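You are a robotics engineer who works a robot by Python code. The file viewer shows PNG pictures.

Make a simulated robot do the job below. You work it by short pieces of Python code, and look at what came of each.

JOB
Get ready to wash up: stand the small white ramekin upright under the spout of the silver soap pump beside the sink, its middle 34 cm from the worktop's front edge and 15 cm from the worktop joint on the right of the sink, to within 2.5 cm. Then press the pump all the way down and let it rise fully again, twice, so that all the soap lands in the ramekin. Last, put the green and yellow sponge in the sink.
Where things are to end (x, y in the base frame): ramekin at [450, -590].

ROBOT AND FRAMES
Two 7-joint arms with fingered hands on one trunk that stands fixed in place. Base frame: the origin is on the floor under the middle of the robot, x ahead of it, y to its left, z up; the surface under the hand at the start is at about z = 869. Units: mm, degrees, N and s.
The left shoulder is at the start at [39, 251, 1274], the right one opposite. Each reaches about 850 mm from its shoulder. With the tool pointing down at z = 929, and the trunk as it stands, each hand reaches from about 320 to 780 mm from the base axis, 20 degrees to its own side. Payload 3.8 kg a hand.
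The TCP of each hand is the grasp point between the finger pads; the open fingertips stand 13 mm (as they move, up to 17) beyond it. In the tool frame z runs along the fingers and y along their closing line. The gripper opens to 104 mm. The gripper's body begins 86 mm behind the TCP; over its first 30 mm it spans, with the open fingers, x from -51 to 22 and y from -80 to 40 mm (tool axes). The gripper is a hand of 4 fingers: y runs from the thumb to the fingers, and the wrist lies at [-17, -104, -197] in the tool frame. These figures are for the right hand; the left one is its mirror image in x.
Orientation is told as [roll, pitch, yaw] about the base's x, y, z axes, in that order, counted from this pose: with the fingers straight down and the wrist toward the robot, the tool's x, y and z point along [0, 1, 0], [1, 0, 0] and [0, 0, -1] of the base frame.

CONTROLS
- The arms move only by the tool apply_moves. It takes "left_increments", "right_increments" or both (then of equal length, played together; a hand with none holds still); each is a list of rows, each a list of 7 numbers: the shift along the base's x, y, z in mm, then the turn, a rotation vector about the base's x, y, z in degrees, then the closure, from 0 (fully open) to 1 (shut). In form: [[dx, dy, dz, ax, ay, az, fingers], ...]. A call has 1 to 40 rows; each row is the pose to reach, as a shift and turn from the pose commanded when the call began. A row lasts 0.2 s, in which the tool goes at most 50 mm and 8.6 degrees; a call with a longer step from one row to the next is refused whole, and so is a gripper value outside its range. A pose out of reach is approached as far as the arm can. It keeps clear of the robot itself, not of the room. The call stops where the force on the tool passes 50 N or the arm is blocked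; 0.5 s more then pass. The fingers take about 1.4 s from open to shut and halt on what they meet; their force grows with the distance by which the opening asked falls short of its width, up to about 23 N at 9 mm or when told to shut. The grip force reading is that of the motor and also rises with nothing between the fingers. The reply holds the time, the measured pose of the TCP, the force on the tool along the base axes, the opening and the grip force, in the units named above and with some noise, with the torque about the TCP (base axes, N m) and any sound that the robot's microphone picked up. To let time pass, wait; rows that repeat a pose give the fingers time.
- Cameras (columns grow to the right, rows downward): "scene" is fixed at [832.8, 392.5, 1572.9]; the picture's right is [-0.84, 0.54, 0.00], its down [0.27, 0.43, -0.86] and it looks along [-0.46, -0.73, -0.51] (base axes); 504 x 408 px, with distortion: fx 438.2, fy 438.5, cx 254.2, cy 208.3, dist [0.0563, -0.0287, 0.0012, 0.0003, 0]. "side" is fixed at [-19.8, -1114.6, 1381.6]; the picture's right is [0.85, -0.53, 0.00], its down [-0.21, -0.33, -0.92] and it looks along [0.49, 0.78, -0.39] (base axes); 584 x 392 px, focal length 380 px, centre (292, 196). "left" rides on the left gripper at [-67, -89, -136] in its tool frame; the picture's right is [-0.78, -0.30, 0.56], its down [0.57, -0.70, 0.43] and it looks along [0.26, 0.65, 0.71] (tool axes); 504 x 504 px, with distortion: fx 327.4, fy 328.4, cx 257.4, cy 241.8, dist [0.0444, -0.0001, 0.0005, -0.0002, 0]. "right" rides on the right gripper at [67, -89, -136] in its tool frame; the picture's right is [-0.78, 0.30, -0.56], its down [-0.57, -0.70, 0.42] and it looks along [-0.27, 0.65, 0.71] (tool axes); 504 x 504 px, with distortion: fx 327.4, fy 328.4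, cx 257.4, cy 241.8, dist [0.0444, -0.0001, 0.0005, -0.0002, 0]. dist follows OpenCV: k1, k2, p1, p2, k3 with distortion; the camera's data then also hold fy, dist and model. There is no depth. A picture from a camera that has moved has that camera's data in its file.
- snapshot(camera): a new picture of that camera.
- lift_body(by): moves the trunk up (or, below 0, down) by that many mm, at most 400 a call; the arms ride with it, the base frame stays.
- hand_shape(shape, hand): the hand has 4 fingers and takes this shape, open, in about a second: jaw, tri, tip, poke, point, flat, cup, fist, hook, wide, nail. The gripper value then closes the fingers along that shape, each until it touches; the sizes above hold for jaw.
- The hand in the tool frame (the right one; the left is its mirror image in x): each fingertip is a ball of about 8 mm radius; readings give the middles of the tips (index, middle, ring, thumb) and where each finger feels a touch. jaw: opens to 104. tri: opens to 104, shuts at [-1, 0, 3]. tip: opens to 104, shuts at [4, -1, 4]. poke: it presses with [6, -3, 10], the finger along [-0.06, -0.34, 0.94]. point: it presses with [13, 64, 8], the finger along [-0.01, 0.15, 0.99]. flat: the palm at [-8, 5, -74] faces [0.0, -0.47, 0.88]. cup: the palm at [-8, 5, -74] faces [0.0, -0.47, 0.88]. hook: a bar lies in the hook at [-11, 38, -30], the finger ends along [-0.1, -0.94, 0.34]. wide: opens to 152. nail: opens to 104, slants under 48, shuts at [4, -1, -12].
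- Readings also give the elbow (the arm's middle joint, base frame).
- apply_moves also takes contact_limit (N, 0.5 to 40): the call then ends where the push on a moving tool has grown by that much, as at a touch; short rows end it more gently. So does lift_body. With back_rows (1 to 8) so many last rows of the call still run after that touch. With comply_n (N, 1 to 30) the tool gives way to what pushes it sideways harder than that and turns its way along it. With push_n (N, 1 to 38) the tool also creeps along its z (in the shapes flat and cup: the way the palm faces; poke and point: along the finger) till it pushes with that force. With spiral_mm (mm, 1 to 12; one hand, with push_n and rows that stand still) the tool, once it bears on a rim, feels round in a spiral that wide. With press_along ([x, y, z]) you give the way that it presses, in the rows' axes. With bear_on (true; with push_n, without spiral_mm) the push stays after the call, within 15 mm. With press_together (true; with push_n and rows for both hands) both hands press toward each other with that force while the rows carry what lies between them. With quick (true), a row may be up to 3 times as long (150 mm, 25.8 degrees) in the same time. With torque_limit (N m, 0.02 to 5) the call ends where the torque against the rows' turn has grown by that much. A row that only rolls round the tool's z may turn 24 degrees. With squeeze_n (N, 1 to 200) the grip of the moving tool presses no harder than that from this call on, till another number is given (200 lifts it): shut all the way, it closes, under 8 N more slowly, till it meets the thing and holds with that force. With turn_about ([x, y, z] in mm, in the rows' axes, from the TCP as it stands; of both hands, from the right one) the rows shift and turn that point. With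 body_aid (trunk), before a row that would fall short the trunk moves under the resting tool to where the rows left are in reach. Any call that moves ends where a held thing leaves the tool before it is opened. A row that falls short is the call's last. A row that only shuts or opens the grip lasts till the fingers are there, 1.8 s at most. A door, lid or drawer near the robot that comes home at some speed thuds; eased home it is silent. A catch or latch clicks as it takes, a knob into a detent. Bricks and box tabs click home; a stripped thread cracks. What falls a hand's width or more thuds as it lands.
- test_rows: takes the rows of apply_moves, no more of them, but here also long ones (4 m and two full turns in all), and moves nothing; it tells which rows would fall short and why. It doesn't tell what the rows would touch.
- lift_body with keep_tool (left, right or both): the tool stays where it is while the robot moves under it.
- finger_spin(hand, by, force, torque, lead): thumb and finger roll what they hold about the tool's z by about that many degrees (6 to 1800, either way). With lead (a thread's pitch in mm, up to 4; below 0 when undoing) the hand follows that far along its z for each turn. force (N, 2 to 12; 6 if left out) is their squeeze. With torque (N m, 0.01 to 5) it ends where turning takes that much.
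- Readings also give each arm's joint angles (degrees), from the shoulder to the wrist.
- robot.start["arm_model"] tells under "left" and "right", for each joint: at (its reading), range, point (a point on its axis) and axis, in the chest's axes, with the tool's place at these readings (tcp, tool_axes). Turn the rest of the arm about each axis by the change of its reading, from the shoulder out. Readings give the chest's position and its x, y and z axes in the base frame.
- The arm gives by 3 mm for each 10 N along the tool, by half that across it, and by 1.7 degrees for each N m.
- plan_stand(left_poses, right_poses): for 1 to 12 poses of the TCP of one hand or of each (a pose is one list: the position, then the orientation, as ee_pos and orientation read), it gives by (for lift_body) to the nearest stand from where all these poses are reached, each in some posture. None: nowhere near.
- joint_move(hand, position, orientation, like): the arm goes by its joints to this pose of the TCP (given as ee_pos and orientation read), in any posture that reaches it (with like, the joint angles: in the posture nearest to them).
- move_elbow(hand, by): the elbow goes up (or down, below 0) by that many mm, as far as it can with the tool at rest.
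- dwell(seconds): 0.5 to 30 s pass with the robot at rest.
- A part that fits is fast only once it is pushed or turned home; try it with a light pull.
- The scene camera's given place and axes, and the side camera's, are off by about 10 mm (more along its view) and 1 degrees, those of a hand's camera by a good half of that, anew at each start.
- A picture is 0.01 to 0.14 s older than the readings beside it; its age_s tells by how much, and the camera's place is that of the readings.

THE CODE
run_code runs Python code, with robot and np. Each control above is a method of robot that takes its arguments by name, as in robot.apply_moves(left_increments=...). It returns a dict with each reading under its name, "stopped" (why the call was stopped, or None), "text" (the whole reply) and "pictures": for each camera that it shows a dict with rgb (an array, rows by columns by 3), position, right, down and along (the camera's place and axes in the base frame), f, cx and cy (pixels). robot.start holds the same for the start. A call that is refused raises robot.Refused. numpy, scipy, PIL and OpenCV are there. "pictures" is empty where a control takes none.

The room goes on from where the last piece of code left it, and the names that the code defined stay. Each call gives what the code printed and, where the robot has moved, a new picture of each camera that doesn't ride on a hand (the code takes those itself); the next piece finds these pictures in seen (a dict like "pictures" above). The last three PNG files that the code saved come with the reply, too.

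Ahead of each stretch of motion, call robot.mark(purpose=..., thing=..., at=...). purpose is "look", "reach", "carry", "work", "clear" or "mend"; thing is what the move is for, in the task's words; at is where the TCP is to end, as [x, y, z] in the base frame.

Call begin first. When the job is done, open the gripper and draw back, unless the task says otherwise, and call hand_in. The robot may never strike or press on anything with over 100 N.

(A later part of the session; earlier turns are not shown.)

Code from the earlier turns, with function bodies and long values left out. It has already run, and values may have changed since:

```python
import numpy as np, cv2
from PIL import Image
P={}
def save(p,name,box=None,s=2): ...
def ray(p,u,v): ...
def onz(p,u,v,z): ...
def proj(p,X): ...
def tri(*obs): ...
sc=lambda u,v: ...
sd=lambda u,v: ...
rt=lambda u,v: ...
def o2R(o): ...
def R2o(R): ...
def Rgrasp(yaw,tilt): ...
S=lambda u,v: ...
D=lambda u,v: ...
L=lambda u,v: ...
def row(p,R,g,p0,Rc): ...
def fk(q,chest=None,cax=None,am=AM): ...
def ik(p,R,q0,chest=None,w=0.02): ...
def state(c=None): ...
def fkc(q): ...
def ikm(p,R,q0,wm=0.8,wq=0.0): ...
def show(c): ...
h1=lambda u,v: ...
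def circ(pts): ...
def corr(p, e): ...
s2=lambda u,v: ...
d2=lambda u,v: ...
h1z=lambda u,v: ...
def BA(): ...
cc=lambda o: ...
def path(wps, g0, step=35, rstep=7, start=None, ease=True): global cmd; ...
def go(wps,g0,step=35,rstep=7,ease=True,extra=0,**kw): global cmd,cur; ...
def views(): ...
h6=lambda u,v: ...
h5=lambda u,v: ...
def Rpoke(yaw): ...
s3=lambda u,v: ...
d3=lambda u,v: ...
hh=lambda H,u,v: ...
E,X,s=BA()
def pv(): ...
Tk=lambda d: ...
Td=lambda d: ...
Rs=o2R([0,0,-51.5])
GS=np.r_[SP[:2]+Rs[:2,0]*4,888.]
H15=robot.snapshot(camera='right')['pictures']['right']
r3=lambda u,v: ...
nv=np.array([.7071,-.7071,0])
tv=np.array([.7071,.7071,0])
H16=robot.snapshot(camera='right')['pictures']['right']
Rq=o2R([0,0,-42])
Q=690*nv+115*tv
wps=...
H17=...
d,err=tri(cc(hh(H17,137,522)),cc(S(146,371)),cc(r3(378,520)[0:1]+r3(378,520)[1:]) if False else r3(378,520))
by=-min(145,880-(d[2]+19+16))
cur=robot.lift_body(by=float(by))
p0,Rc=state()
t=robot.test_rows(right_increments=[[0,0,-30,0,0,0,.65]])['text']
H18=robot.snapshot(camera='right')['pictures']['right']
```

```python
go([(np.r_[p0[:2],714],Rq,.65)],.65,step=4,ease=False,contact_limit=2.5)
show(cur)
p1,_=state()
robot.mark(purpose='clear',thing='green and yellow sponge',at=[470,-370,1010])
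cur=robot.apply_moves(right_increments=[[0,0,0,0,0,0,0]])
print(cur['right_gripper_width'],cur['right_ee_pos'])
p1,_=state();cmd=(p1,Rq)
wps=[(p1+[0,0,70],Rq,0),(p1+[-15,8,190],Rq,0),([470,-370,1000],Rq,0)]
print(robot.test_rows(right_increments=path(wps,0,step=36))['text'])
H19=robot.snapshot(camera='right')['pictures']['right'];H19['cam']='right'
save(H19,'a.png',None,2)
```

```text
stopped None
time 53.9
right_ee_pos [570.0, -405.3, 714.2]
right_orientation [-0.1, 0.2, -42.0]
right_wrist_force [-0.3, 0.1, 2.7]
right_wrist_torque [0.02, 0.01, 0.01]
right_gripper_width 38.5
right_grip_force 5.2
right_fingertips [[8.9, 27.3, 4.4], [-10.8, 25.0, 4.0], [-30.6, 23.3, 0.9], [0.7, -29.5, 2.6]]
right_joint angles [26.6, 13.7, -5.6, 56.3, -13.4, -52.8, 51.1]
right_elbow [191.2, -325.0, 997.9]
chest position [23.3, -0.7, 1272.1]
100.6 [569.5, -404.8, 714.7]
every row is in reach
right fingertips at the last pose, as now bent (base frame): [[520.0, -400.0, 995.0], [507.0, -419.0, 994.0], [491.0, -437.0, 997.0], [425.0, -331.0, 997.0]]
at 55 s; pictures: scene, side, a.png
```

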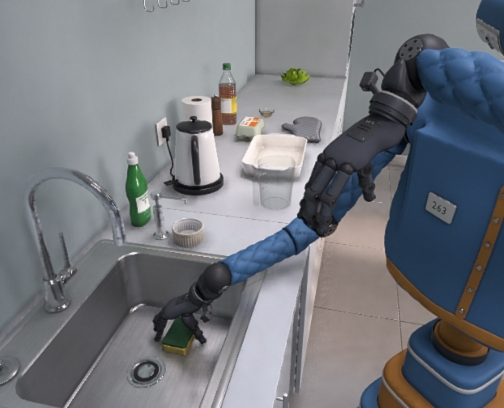

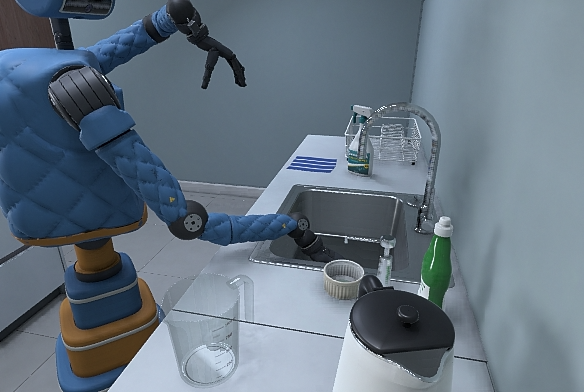

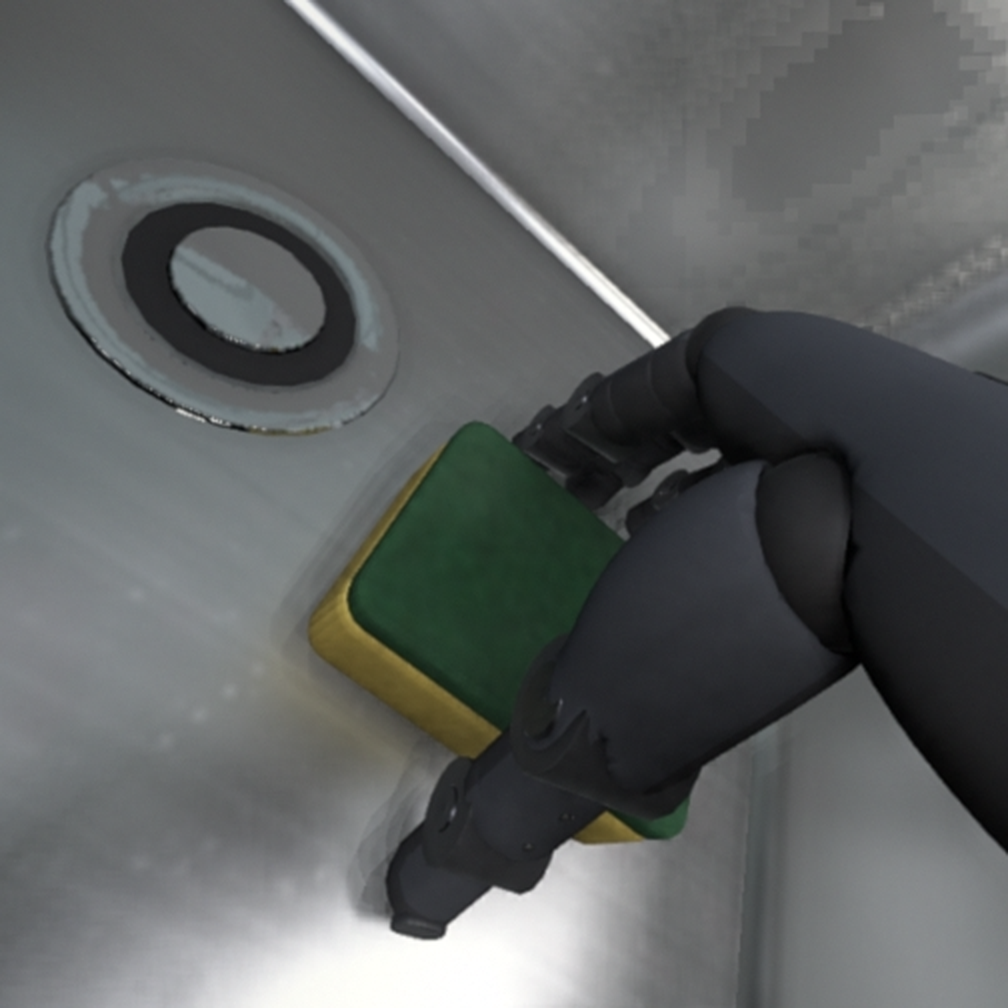

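```python
go(wps,0,step=36)
show(cur)
H20=robot.snapshot(camera='right')['pictures']['right'];H20['cam']='right'
save(H20,'a.png',None,2)
S5,D5=views()
Image.fromarray(np.hstack([P['scene']['rgb'],S5['rgb']])).resize((2016,816),Image.LANCZOS).save('b.png')
Image.fromarray(np.hstack([P['side']['rgb'][170:,140:500],D5['rgb'][170:,140:500]])).resize((1800,555),Image.LANCZOS).save('c.png')
c=np.array([448.1,-587.5,0]);je=X['jend'].copy();je[2]=0
print('from front edge',(c-je)@nv,'from joint',(c-je)@tv)
```

```text
stopped None
time 58.0
right_ee_pos [470.2, -371.6, 997.7]
right_orientation [0.0, 0.0, -42.1]
right_wrist_force [0.8, 0.6, -0.2]
right_wrist_torque [-0.04, 0.04, -0.03]
right_gripper_width 100.1
right_grip_force 0.0
right_fingertips [[11.8, 57.1, 3.5], [-10.8, 60.5, 4.1], [-35.6, 60.1, 0.9], [-0.8, -59.7, 1.2]]
right_joint angles [21.5, 18.0, 0.8, 122.2, -6.5, -112.1, 36.0]
right_elbow [164.9, -352.0, 989.7]
chest position [23.3, -0.9, 1272.0]
from front edge 334.67216724180577 from joint 150.79129569266246
at 58 s; pictures: scene, side, a.png, c.png
```

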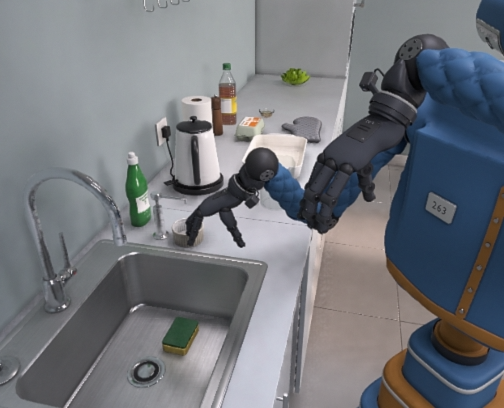

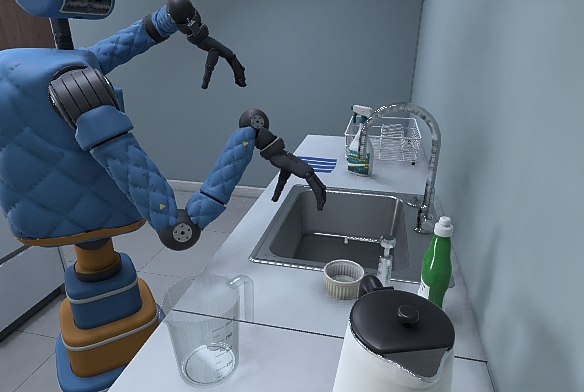

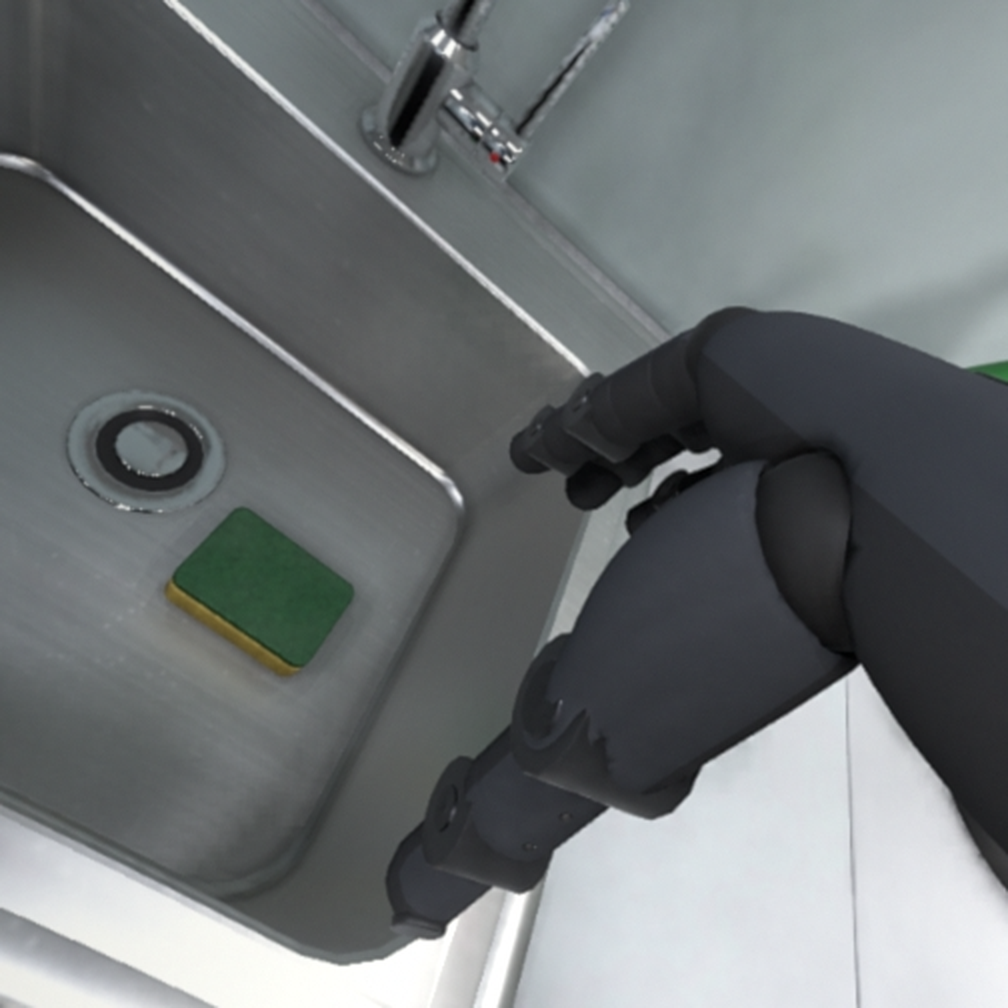

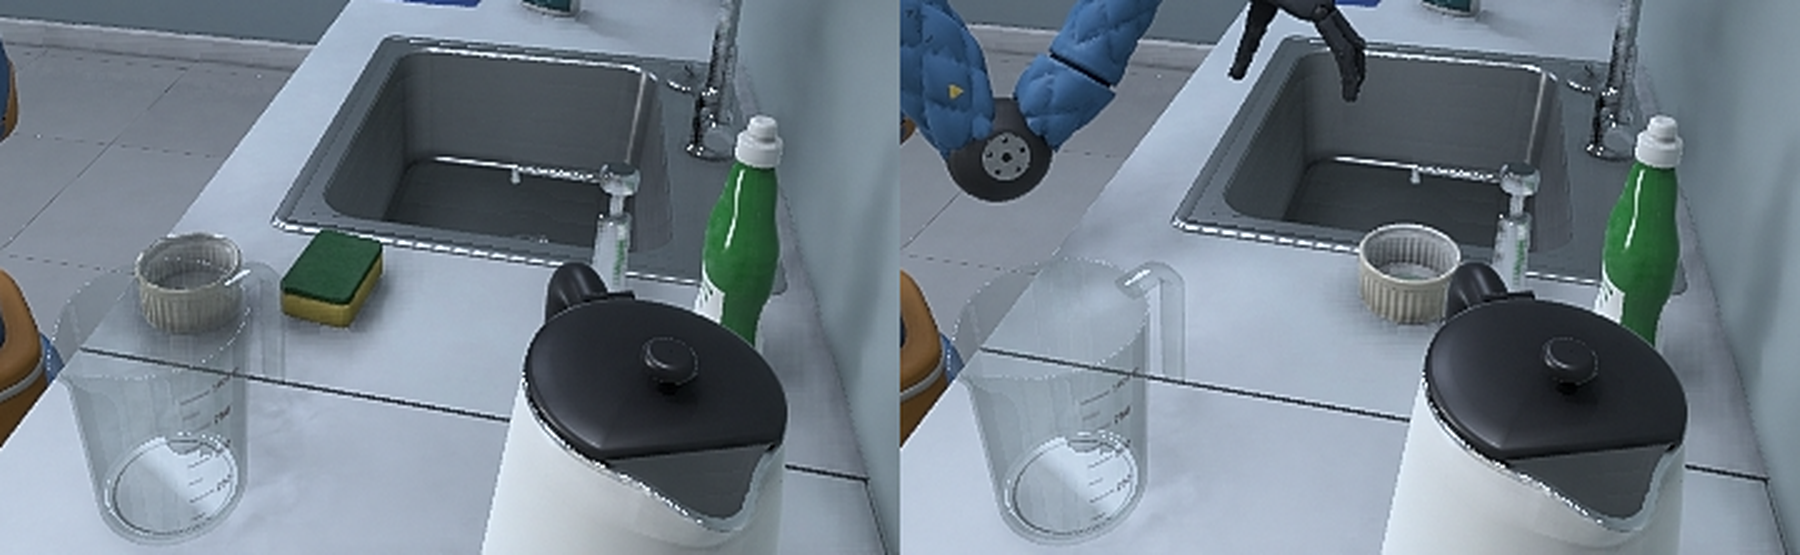

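Request:
hand_in()

```text
Handed in.
```

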